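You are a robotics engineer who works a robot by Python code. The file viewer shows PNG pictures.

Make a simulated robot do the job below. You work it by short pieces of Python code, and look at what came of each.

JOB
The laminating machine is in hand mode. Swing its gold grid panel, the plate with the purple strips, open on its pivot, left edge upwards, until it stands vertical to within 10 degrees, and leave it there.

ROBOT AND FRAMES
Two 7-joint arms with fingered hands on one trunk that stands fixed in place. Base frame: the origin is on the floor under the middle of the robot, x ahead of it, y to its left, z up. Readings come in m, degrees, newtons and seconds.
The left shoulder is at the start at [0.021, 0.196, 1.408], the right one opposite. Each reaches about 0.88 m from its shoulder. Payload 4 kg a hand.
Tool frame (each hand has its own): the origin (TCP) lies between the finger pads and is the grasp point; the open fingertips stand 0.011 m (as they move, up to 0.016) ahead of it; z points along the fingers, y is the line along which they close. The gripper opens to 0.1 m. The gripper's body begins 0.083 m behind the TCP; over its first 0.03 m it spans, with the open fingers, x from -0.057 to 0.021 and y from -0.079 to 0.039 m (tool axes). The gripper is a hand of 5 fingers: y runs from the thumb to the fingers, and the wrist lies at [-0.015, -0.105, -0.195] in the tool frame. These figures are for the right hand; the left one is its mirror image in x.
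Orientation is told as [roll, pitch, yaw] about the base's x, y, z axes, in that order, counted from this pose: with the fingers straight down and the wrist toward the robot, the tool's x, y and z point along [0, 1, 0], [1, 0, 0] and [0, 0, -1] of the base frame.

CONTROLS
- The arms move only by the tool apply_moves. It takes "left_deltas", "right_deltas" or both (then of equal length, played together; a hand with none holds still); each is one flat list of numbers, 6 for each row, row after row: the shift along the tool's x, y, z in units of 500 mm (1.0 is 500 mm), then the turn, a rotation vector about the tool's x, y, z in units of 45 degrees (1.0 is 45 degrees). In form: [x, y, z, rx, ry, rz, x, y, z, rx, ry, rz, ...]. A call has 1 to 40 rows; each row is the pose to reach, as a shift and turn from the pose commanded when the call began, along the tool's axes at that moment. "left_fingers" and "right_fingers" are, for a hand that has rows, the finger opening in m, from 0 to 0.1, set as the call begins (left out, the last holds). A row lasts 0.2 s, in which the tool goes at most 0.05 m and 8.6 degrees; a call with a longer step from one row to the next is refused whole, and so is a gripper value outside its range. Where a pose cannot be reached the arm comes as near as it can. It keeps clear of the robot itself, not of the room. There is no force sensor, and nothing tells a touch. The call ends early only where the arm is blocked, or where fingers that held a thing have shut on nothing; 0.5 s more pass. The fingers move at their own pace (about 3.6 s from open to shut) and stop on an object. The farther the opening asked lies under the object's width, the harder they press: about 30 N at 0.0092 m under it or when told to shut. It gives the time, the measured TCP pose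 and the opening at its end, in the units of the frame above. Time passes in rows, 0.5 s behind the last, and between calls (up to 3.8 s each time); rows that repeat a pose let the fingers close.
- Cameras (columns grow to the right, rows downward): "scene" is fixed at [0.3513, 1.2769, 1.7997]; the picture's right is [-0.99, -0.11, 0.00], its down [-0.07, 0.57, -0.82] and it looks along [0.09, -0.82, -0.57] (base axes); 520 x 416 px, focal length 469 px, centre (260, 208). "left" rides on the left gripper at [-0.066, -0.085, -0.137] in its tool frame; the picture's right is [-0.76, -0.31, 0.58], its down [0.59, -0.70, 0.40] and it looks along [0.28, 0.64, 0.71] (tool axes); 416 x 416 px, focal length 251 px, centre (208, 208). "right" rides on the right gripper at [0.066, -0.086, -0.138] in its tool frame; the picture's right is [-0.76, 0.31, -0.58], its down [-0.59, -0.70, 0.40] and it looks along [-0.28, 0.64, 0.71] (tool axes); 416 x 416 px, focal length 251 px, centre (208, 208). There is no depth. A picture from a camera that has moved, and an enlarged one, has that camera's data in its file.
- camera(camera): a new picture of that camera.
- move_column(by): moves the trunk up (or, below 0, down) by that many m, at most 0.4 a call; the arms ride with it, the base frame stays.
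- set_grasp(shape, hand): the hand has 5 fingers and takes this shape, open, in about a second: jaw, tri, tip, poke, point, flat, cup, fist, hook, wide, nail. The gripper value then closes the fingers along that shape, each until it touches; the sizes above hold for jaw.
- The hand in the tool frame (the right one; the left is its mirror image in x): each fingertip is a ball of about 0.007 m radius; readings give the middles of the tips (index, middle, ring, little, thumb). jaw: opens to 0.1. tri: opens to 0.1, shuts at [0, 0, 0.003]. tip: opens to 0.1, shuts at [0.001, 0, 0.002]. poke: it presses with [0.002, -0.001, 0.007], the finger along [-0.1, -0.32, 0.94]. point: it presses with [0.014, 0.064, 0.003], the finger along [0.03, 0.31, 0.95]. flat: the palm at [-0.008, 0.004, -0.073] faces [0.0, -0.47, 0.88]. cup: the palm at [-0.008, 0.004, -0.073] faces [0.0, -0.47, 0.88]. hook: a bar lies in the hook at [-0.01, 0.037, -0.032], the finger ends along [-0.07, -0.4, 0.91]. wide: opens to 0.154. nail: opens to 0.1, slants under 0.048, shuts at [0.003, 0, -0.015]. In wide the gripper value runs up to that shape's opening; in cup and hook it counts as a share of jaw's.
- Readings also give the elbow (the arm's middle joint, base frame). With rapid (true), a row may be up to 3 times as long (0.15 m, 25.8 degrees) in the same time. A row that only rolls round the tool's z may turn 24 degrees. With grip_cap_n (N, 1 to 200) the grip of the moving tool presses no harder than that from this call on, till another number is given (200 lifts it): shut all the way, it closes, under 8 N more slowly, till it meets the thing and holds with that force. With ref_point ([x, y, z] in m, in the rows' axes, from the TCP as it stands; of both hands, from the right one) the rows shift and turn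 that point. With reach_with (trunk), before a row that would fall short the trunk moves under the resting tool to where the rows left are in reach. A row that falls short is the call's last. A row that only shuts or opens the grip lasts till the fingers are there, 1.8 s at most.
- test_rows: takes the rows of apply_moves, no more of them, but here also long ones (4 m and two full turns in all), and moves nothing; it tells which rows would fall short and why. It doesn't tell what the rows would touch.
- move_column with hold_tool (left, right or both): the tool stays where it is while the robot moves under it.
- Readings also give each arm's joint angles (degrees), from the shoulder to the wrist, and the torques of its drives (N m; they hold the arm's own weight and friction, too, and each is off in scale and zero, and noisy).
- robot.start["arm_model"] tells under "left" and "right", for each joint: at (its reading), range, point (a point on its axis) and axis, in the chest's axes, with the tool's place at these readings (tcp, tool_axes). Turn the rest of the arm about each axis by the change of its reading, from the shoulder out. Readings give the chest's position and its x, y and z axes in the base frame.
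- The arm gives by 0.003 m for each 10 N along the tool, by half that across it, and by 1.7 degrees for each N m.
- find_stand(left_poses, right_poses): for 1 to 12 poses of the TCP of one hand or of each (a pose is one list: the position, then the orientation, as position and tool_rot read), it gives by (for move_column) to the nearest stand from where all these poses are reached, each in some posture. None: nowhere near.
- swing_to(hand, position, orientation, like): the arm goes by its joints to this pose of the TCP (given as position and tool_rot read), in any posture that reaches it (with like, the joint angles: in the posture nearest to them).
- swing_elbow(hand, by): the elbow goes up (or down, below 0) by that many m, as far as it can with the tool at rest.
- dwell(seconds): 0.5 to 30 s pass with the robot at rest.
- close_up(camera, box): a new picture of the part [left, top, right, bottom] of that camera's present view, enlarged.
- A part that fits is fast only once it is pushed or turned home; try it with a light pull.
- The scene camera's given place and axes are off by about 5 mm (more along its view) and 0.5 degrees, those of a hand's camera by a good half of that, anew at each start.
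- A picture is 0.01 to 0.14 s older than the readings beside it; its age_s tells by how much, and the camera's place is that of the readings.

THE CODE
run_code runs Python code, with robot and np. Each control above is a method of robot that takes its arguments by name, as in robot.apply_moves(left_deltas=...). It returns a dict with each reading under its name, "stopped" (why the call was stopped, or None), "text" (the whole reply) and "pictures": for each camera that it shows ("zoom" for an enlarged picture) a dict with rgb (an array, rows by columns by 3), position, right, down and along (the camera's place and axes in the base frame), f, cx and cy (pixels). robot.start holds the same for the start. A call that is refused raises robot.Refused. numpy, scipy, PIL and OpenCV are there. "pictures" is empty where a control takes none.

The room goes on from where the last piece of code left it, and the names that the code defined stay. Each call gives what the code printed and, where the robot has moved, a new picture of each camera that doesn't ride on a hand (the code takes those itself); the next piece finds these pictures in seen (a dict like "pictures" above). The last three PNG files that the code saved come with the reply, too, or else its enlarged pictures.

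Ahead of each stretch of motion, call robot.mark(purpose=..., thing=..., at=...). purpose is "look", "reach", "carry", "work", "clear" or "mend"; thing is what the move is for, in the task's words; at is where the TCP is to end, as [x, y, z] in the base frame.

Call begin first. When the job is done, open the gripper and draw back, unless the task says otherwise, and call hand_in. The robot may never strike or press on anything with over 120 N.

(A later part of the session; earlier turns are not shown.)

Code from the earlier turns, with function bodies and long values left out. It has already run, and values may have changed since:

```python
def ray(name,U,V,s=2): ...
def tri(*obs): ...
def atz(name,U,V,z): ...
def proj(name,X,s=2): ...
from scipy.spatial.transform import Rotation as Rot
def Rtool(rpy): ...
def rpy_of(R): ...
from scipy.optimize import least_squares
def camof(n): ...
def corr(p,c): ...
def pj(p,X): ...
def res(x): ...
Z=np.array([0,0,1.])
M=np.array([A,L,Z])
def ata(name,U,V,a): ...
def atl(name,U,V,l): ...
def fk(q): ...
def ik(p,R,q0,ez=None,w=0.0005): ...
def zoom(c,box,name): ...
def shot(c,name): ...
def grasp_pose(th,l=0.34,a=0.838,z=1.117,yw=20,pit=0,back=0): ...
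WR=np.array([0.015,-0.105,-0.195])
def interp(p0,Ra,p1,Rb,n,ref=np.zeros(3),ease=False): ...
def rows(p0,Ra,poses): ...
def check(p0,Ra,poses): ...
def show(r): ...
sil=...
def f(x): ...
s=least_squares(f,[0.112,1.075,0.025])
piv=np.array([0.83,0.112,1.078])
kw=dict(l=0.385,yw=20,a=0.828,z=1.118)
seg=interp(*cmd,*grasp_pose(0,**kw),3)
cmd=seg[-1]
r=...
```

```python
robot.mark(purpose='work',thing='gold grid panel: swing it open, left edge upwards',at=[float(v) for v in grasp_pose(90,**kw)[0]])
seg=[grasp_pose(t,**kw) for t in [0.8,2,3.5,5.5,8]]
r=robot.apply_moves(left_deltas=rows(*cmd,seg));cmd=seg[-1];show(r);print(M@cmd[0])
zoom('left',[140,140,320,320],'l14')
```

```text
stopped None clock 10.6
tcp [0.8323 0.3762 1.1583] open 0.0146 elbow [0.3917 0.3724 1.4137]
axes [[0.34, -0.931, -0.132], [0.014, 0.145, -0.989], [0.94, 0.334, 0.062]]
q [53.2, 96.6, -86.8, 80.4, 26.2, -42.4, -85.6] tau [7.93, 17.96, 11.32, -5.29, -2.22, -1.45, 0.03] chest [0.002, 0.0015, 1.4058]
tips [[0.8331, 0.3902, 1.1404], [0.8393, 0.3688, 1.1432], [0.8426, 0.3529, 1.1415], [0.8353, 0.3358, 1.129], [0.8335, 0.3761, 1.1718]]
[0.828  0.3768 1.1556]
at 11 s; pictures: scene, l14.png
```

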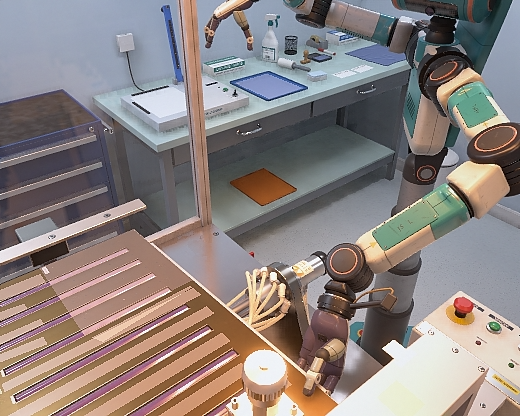

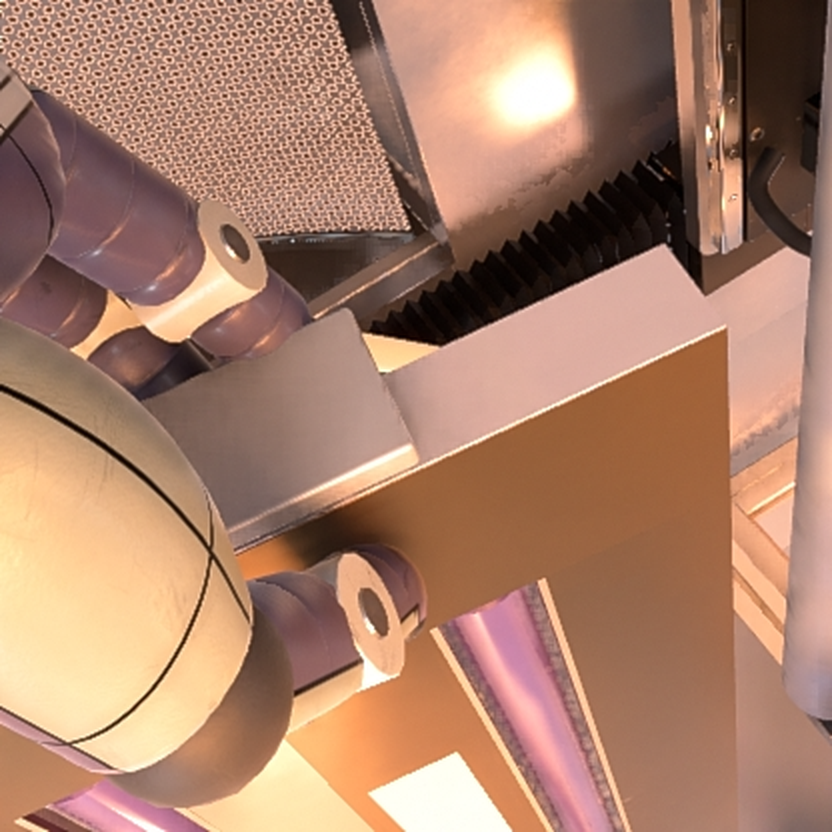

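```python
ths=[10,13,17]+list(np.arange(21.5,81,4.5))+[83.5,86,88,89.2,90]
seg=[grasp_pose(t,**kw) for t in ths]
t=robot.test_rows(left_deltas=rows(*cmd,seg));print(t['text'],check(*cmd,seg))
assert 'every row' in t['text']
r=robot.apply_moves(left_deltas=rows(*cmd,seg));show(r);print(r['text'][:300])
if r['stopped'] is None: cmd=seg[-1]
print(M@seg[-1][0])
shot('left','l15');shot('scene','s10');shot('right','r2')
```

```text
every row is in reach
left fingertips at the last pose, as now bent (base frame): [[0.521, 0.65, 1.364], [0.531, 0.65, 1.344], [0.533, 0.652, 1.329], [0.521, 0.655, 1.31], [0.546, 0.628, 1.355]] (np.float64(0.02166473171911912), np.float64(4.500000000000011))
stopped None clock 15.4
tcp [0.8309 0.079  1.3531] open 0.0143 elbow [0.4768 0.2303 1.3515]
axes [[0.34, -0.005, -0.94], [0.005, 1.0, -0.003], [0.94, -0.004, 0.34]]
q [69.2, 66.2, -83.3, 82.3, -20.3, -103.0, -156.8] tau [22.06, 0.74, 11.87, 2.84, -4.99, 0.14, 0.0] chest [0.0021, 0.0025, 1.408]
tips [[0.8316, 0.0988, 1.3643], [0.8377, 0.0911, 1.3438], [0.8405, 0.0905, 1.3275], [0.8348, 0.0978, 1.31], [0.8323, 0.0657, 1.355]]
clock: 15.4
left_position: [0.5317, 0.6434, 1.3531]
left_tool_rot: [-109.9, 0.2, 134.7]
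left_opening: 0.0143
left_shape: jaw
left_fingertips: [[-0.0104, 0.0198, 0.0044], [0.011, 0.0122, 0.0032], [0.0273, 0.0117, 0.0002], [0.0418, 0.019, -0.0111], [-0.0013, -0.0133, 0.002]]
left_joint angles: [69.2, 
[0.828 0.072 1.351]
at 16 s; pictures: scene, l15.png, s10.png, r2.png
```

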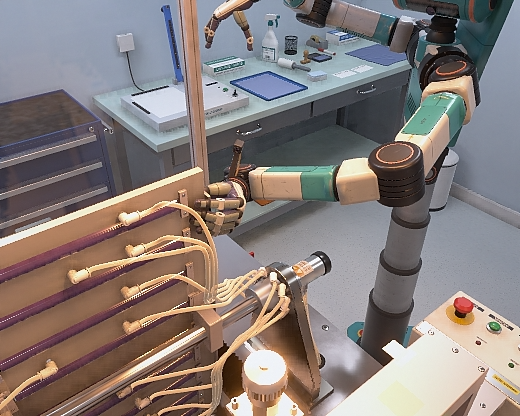

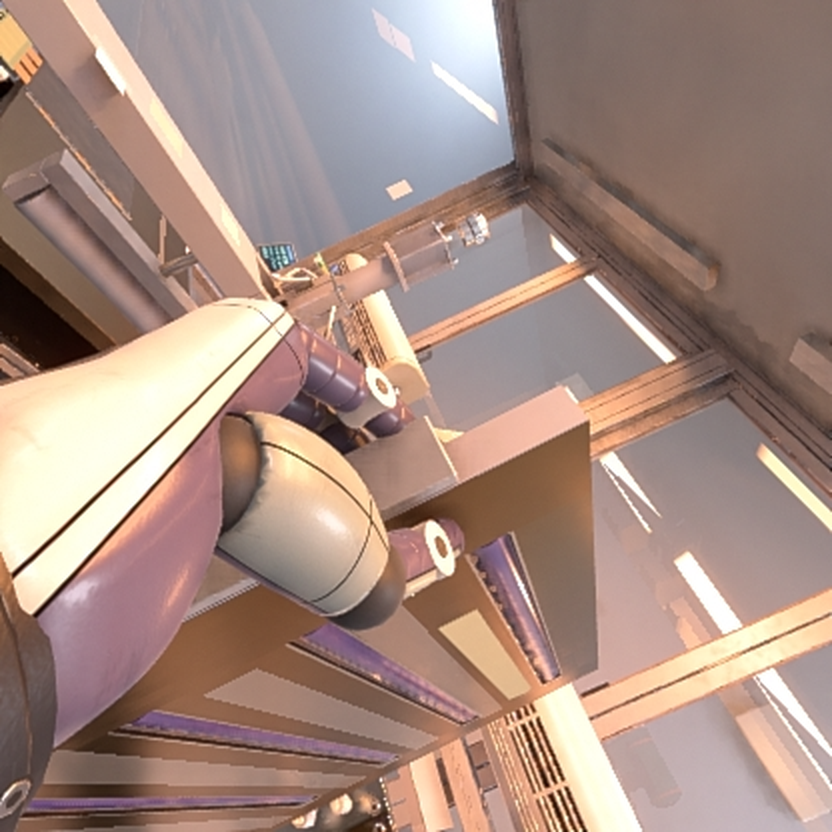

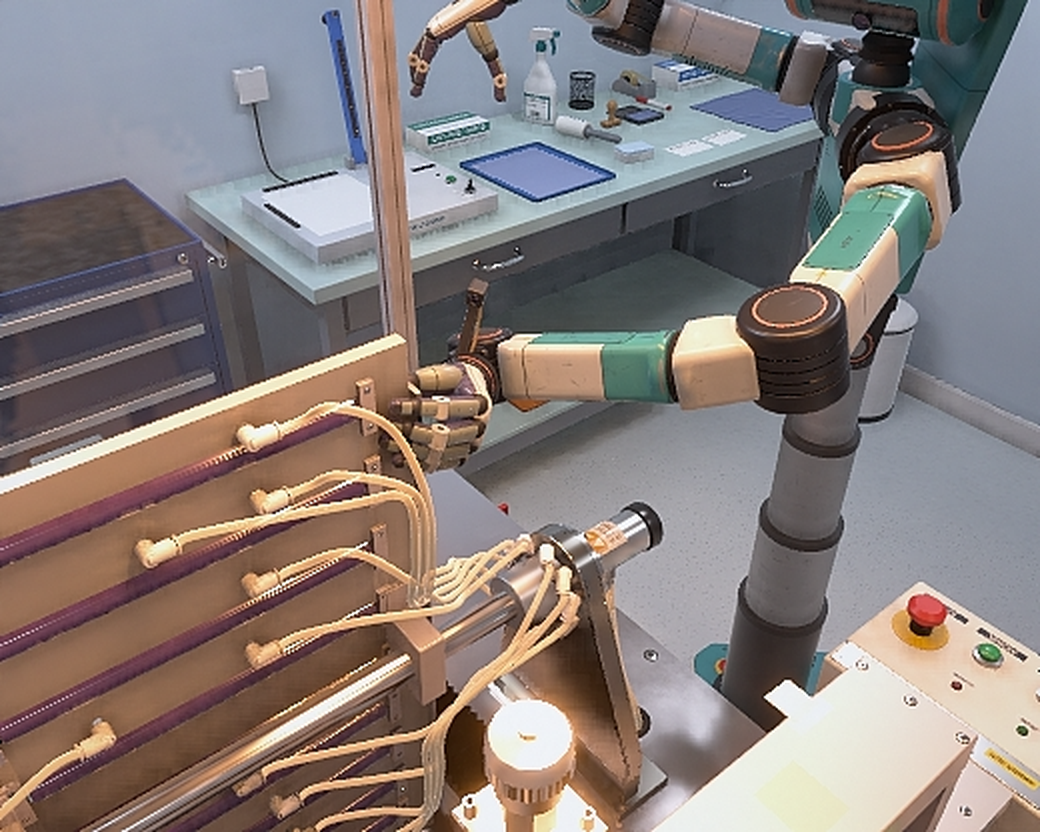

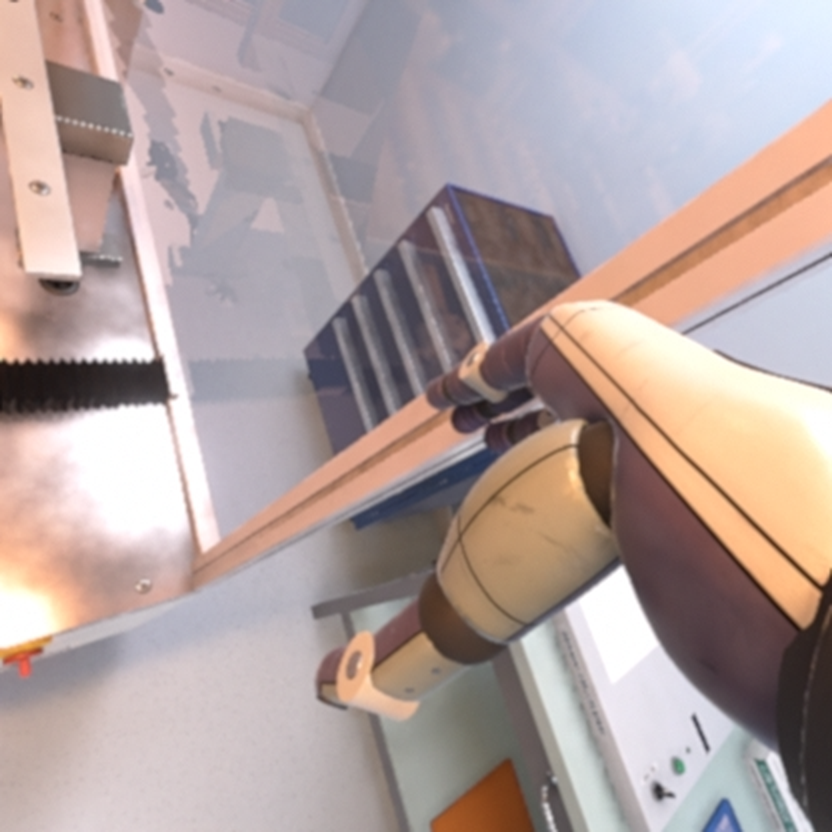

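```python
def ang(n,U,V):
    x=ata(n,U,V,0.812);v=x[1:]-piv[1:]
    return np.degrees(np.arctan2(v[1],v[0])-np.arctan2(0.05,0.336)),np.linalg.norm(v)
print(ang('l15',588,420),ang('s10',397,334))
zoom('scene',[140,140,260,236],'s11')
robot.mark(purpose='clear',thing='gold grid panel: let go and draw back',at=[float(v) for v in M.T@np.array([0.68,0.08,1.35])])
r=robot.apply_moves(left_deltas=[0]*6,left_fingers=0.06);show(r)
zoom('scene',[140,140,260,236],'s12');shot('left','l16')
```

```text
(np.float64(88.14988147136015), np.float64(0.3385948696481981)) (np.float64(88.4305129742536), np.float64(0.3362335076651468))
stopped None clock 17.6
tcp [0.8305 0.0704 1.3531] open 0.0614 elbow [0.4791 0.2229 1.3504]
axes [[0.345, -0.0, -0.938], [0.005, 1.0, 0.002], [0.938, -0.006, 0.345]]
q [69.1, 65.4, -83.3, 81.8, -20.5, -103.4, -157.0] tau [13.8, 4.2, 7.44, 0.38, -1.06, -0.16, -0.05] chest [0.0014, 0.0006, 1.4079]
tips [[0.8323, 0.1087, 1.3596], [0.8385, 0.1063, 1.3439], [0.8407, 0.1078, 1.3269], [0.8326, 0.1094, 1.3081], [0.8326, 0.0329, 1.3541]]
at 18 s; pictures: scene, s11.png, s12.png, l16.png
```

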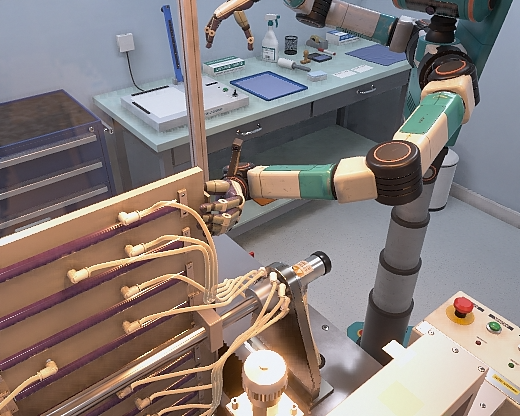

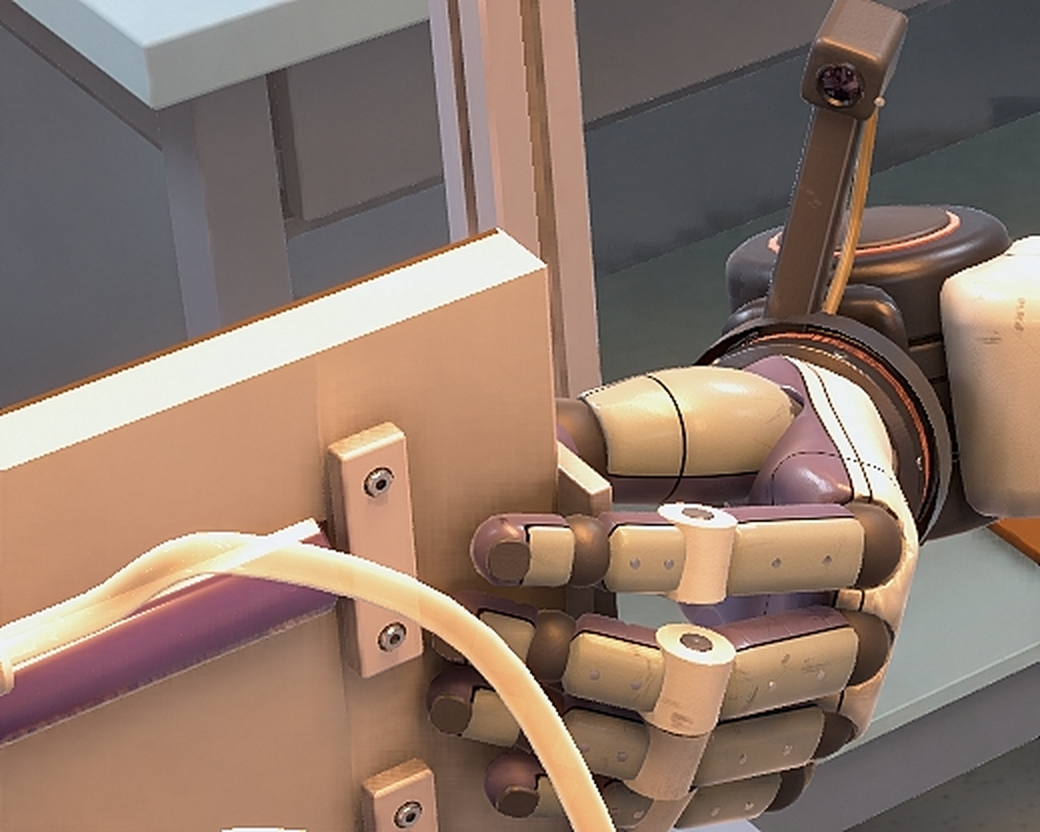

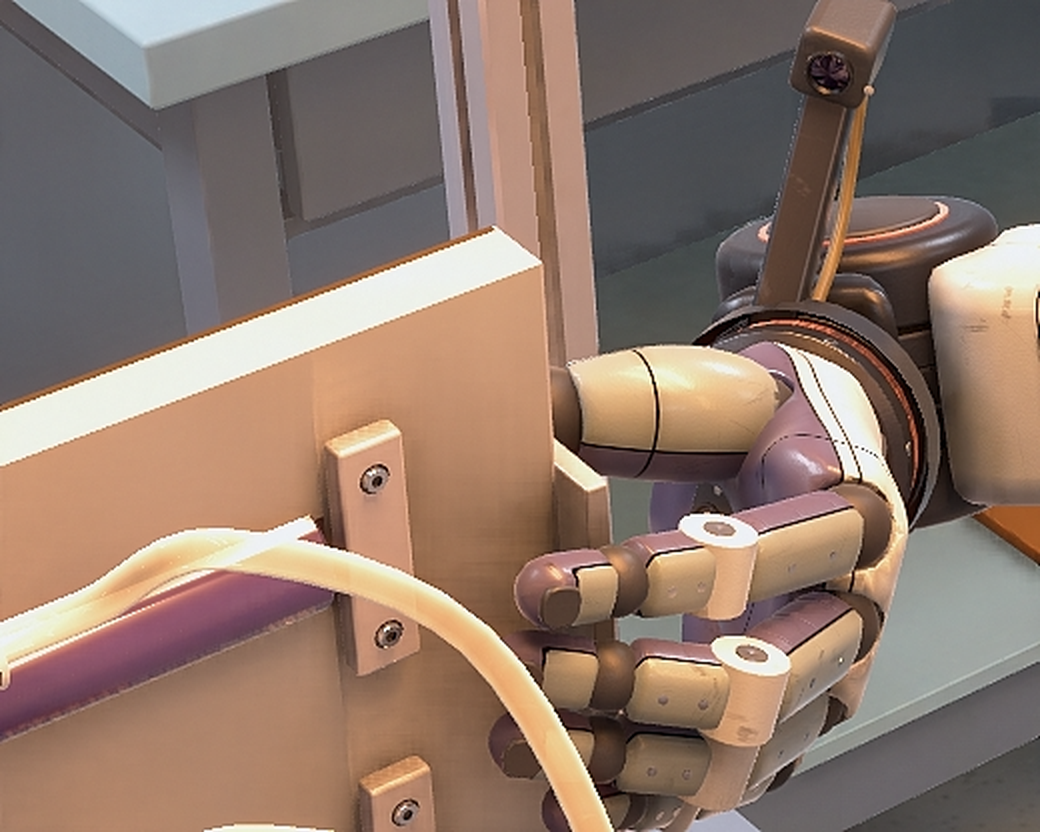

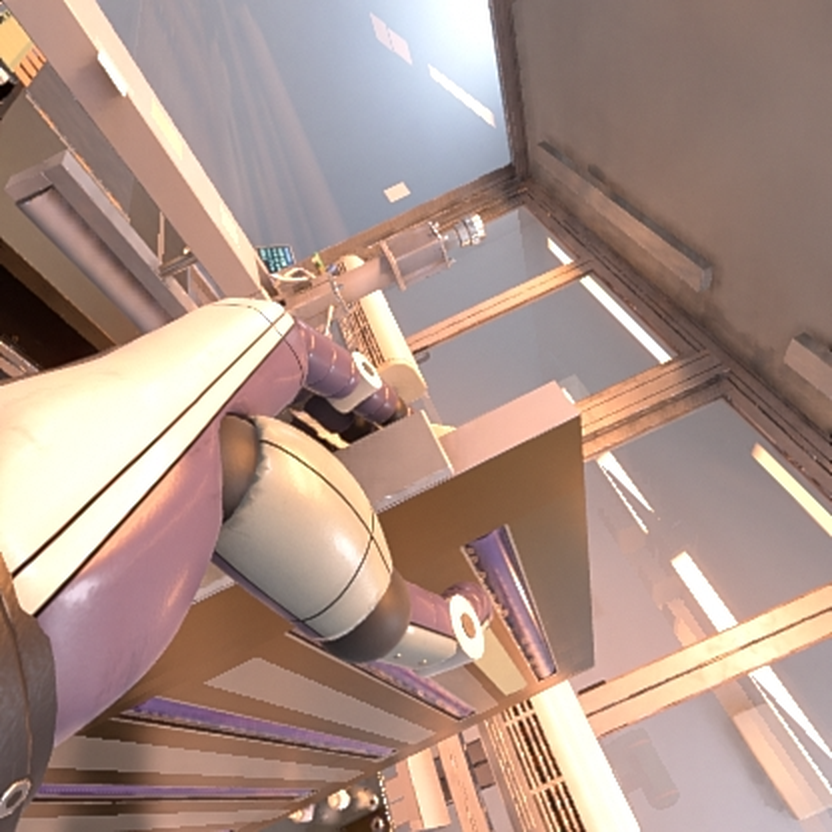

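```python
Rg=cmd[1]
seg=[(M.T@np.array([0.815,0.078,1.351]),Rg),(M.T@np.array([0.79,0.08,1.351]),Rg)]
Re=Rot.from_rotvec(Z*np.radians(-32)).as_matrix()@Rg
pe=M.T@np.array([0.67,0.03,1.38])
seg+=interp(*seg[-1],pe,Re,6)
t=robot.test_rows(left_deltas=rows(*cmd,seg));print(t['text'],check(*cmd,seg))
q=np.array(r['left_joint angles']);ok=True
for p,R in seg:
    q,e=ik(p,R,q);J=fk(q)[2];print(q.round(),round(e,3),M@J[3],M@J[5]);ok&=J[3][2]>1.27 and J[5][2]>1.25
if ok and 'every row' in t['text']:
    robot.mark(purpose='clear',thing='gold grid panel: draw back',at=[float(v) for v in pe])
    r=robot.apply_moves(left_deltas=rows(*cmd,seg),left_fingers=0.1);cmd=seg[-1];show(r)
    zoom('scene',[140,140,260,236],'s13');shot('left','l17');shot('scene','s14')
```

```text
every row is in reach
left fingertips at the last pose, as now bent (base frame): [[0.446, 0.532, 1.389], [0.452, 0.532, 1.373], [0.454, 0.533, 1.356], [0.446, 0.533, 1.337], [0.463, 0.458, 1.383]] (np.float64(0.025079872407968863), np.float64(5.333333333333337))
[  68.   68.  -83.   86.  -20. -106. -157.] 0.0 [0.475  0.2344 1.3516] [ 0.637  -0.0272  1.2702]
[  68.   70.  -84.   93.  -20. -110. -158.] 0.0 [0.4707 0.2473 1.3543] [ 0.612  -0.0252  1.2702]
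[  67.   73.  -84.  100.  -21. -109. -157.] 0.0 [0.4638 0.2659 1.3606] [ 0.583  -0.0165  1.2751]
[  67.   77.  -85.  107.  -23. -108. -157.] 0.0 [0.4565 0.2825 1.3669] [ 0.5556 -0.0071  1.2799]
[  67.   80.  -85.  113.  -24. -106. -156.] 0.0 [0.4488 0.2977 1.373 ] [0.5299 0.003  1.2847]
[  66.   83.  -86.  119.  -25. -104. -155.] 0.0 [0.4407 0.3117 1.3792] [0.506  0.0135 1.2896]
[  66.   85.  -86.  124.  -27. -102. -155.] 0.0 [0.4322 0.3248 1.3853] [0.4838 0.0242 1.2944]
[  66.   88.  -86.  129.  -28.  -99. -154.] 0.0 [0.4233 0.337  1.3916] [0.4633 0.0351 1.2992]
stopped None clock 19.7
tcp [0.6699 0.0272 1.3818] open 0.0983 elbow [0.4242 0.3358 1.3916]
axes [[0.289, -0.186, -0.939], [0.534, 0.845, -0.003], [0.794, -0.501, 0.344]]
q [64.1, 87.7, -84.3, 129.2, -28.2, -98.6, -154.1] tau [7.1, 4.77, 7.27, 0.82, -1.21, -0.29, -0.04] chest [0.0012, 0.0005, 1.4079]
tips [[0.6986, 0.0756, 1.3876], [0.7063, 0.0709, 1.3731], [0.7096, 0.0701, 1.3556], [0.6944, 0.0751, 1.3328], [0.6415, -0.0223, 1.3827]]
at 20 s; pictures: scene, s13.png, l17.png, s14.png
```

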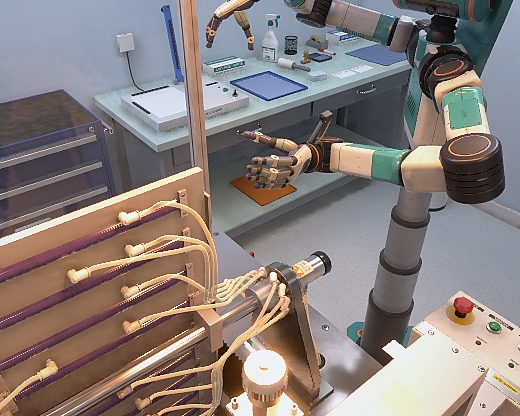

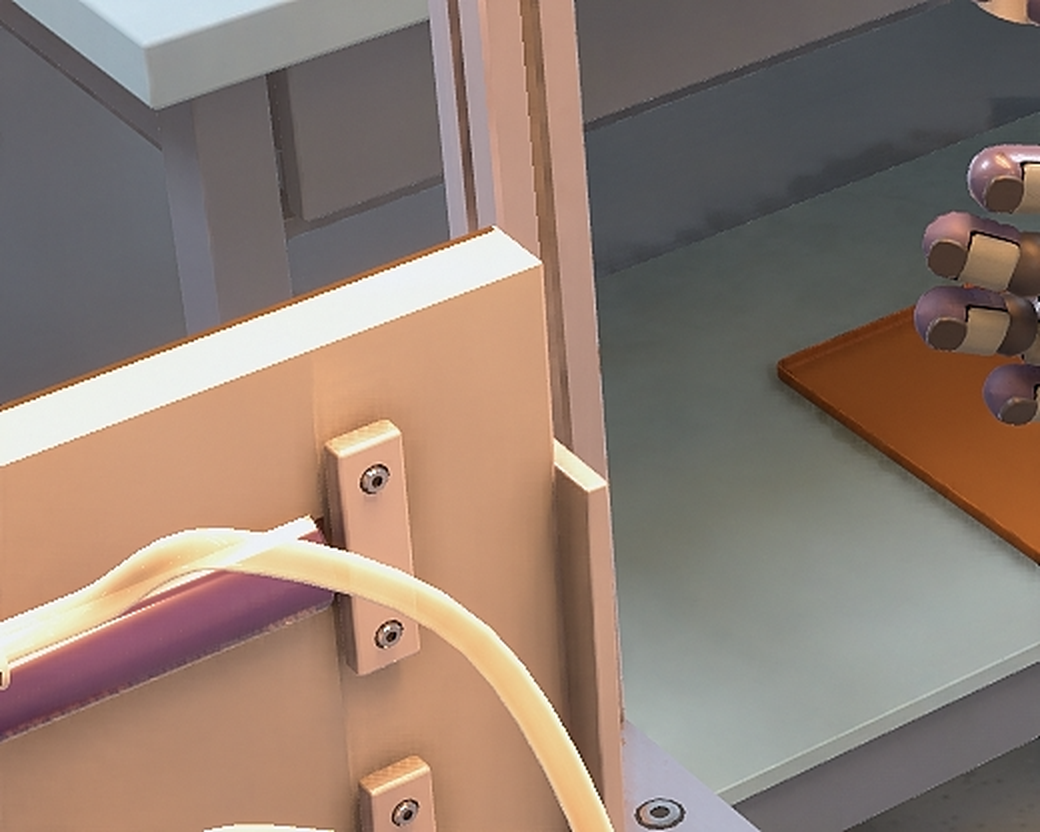

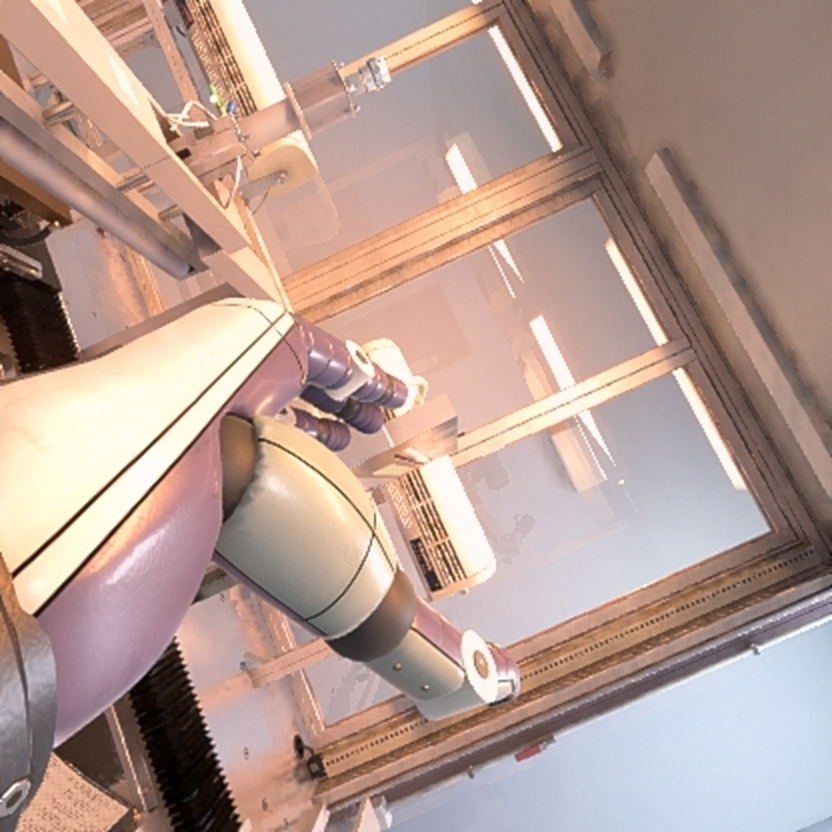

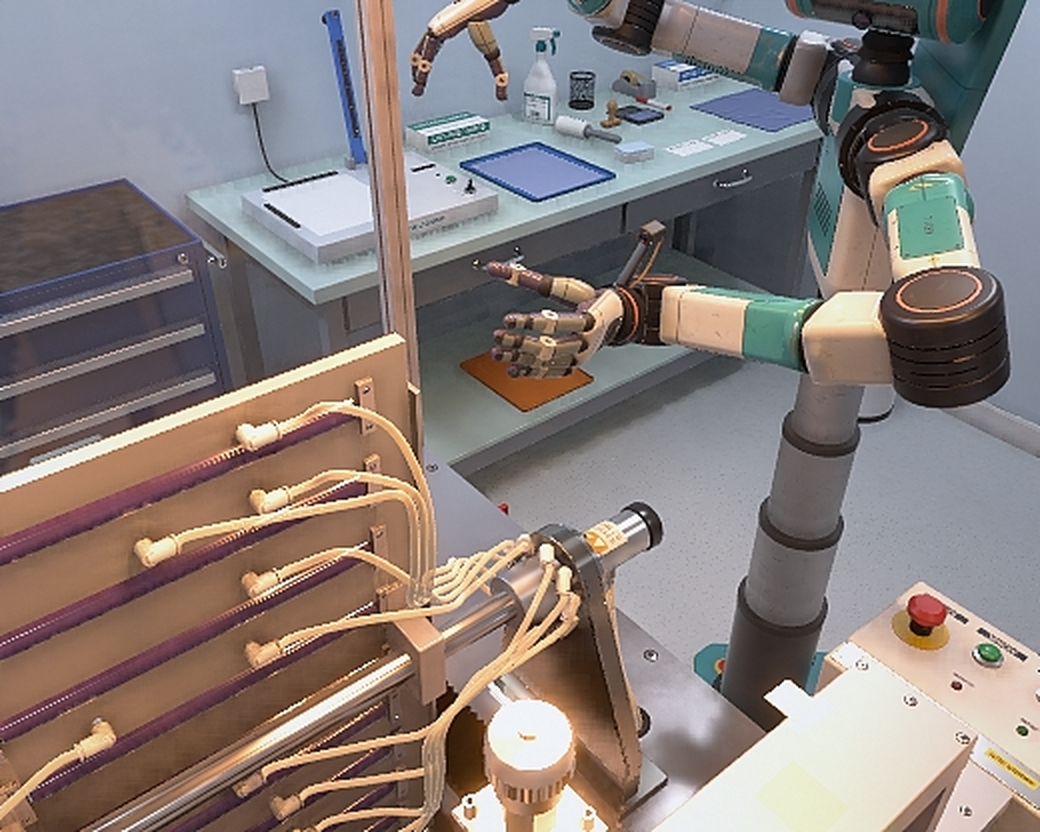

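```python
print(ang('s13',494,226),ang('l17',457,416))
print(M@tri(('s13',494,226),('l17',457,416))[0])
```

```text
(np.float64(89.22185331790752), np.float64(0.33650578547308696)) (np.float64(88.94530474273769), np.float64(0.33731925870305757))
[0.8129 0.0686 1.4125]
at 20 s; pictures: none, as the robot has not moved
```

Request:
hand_in()

```text
Handed in.
```

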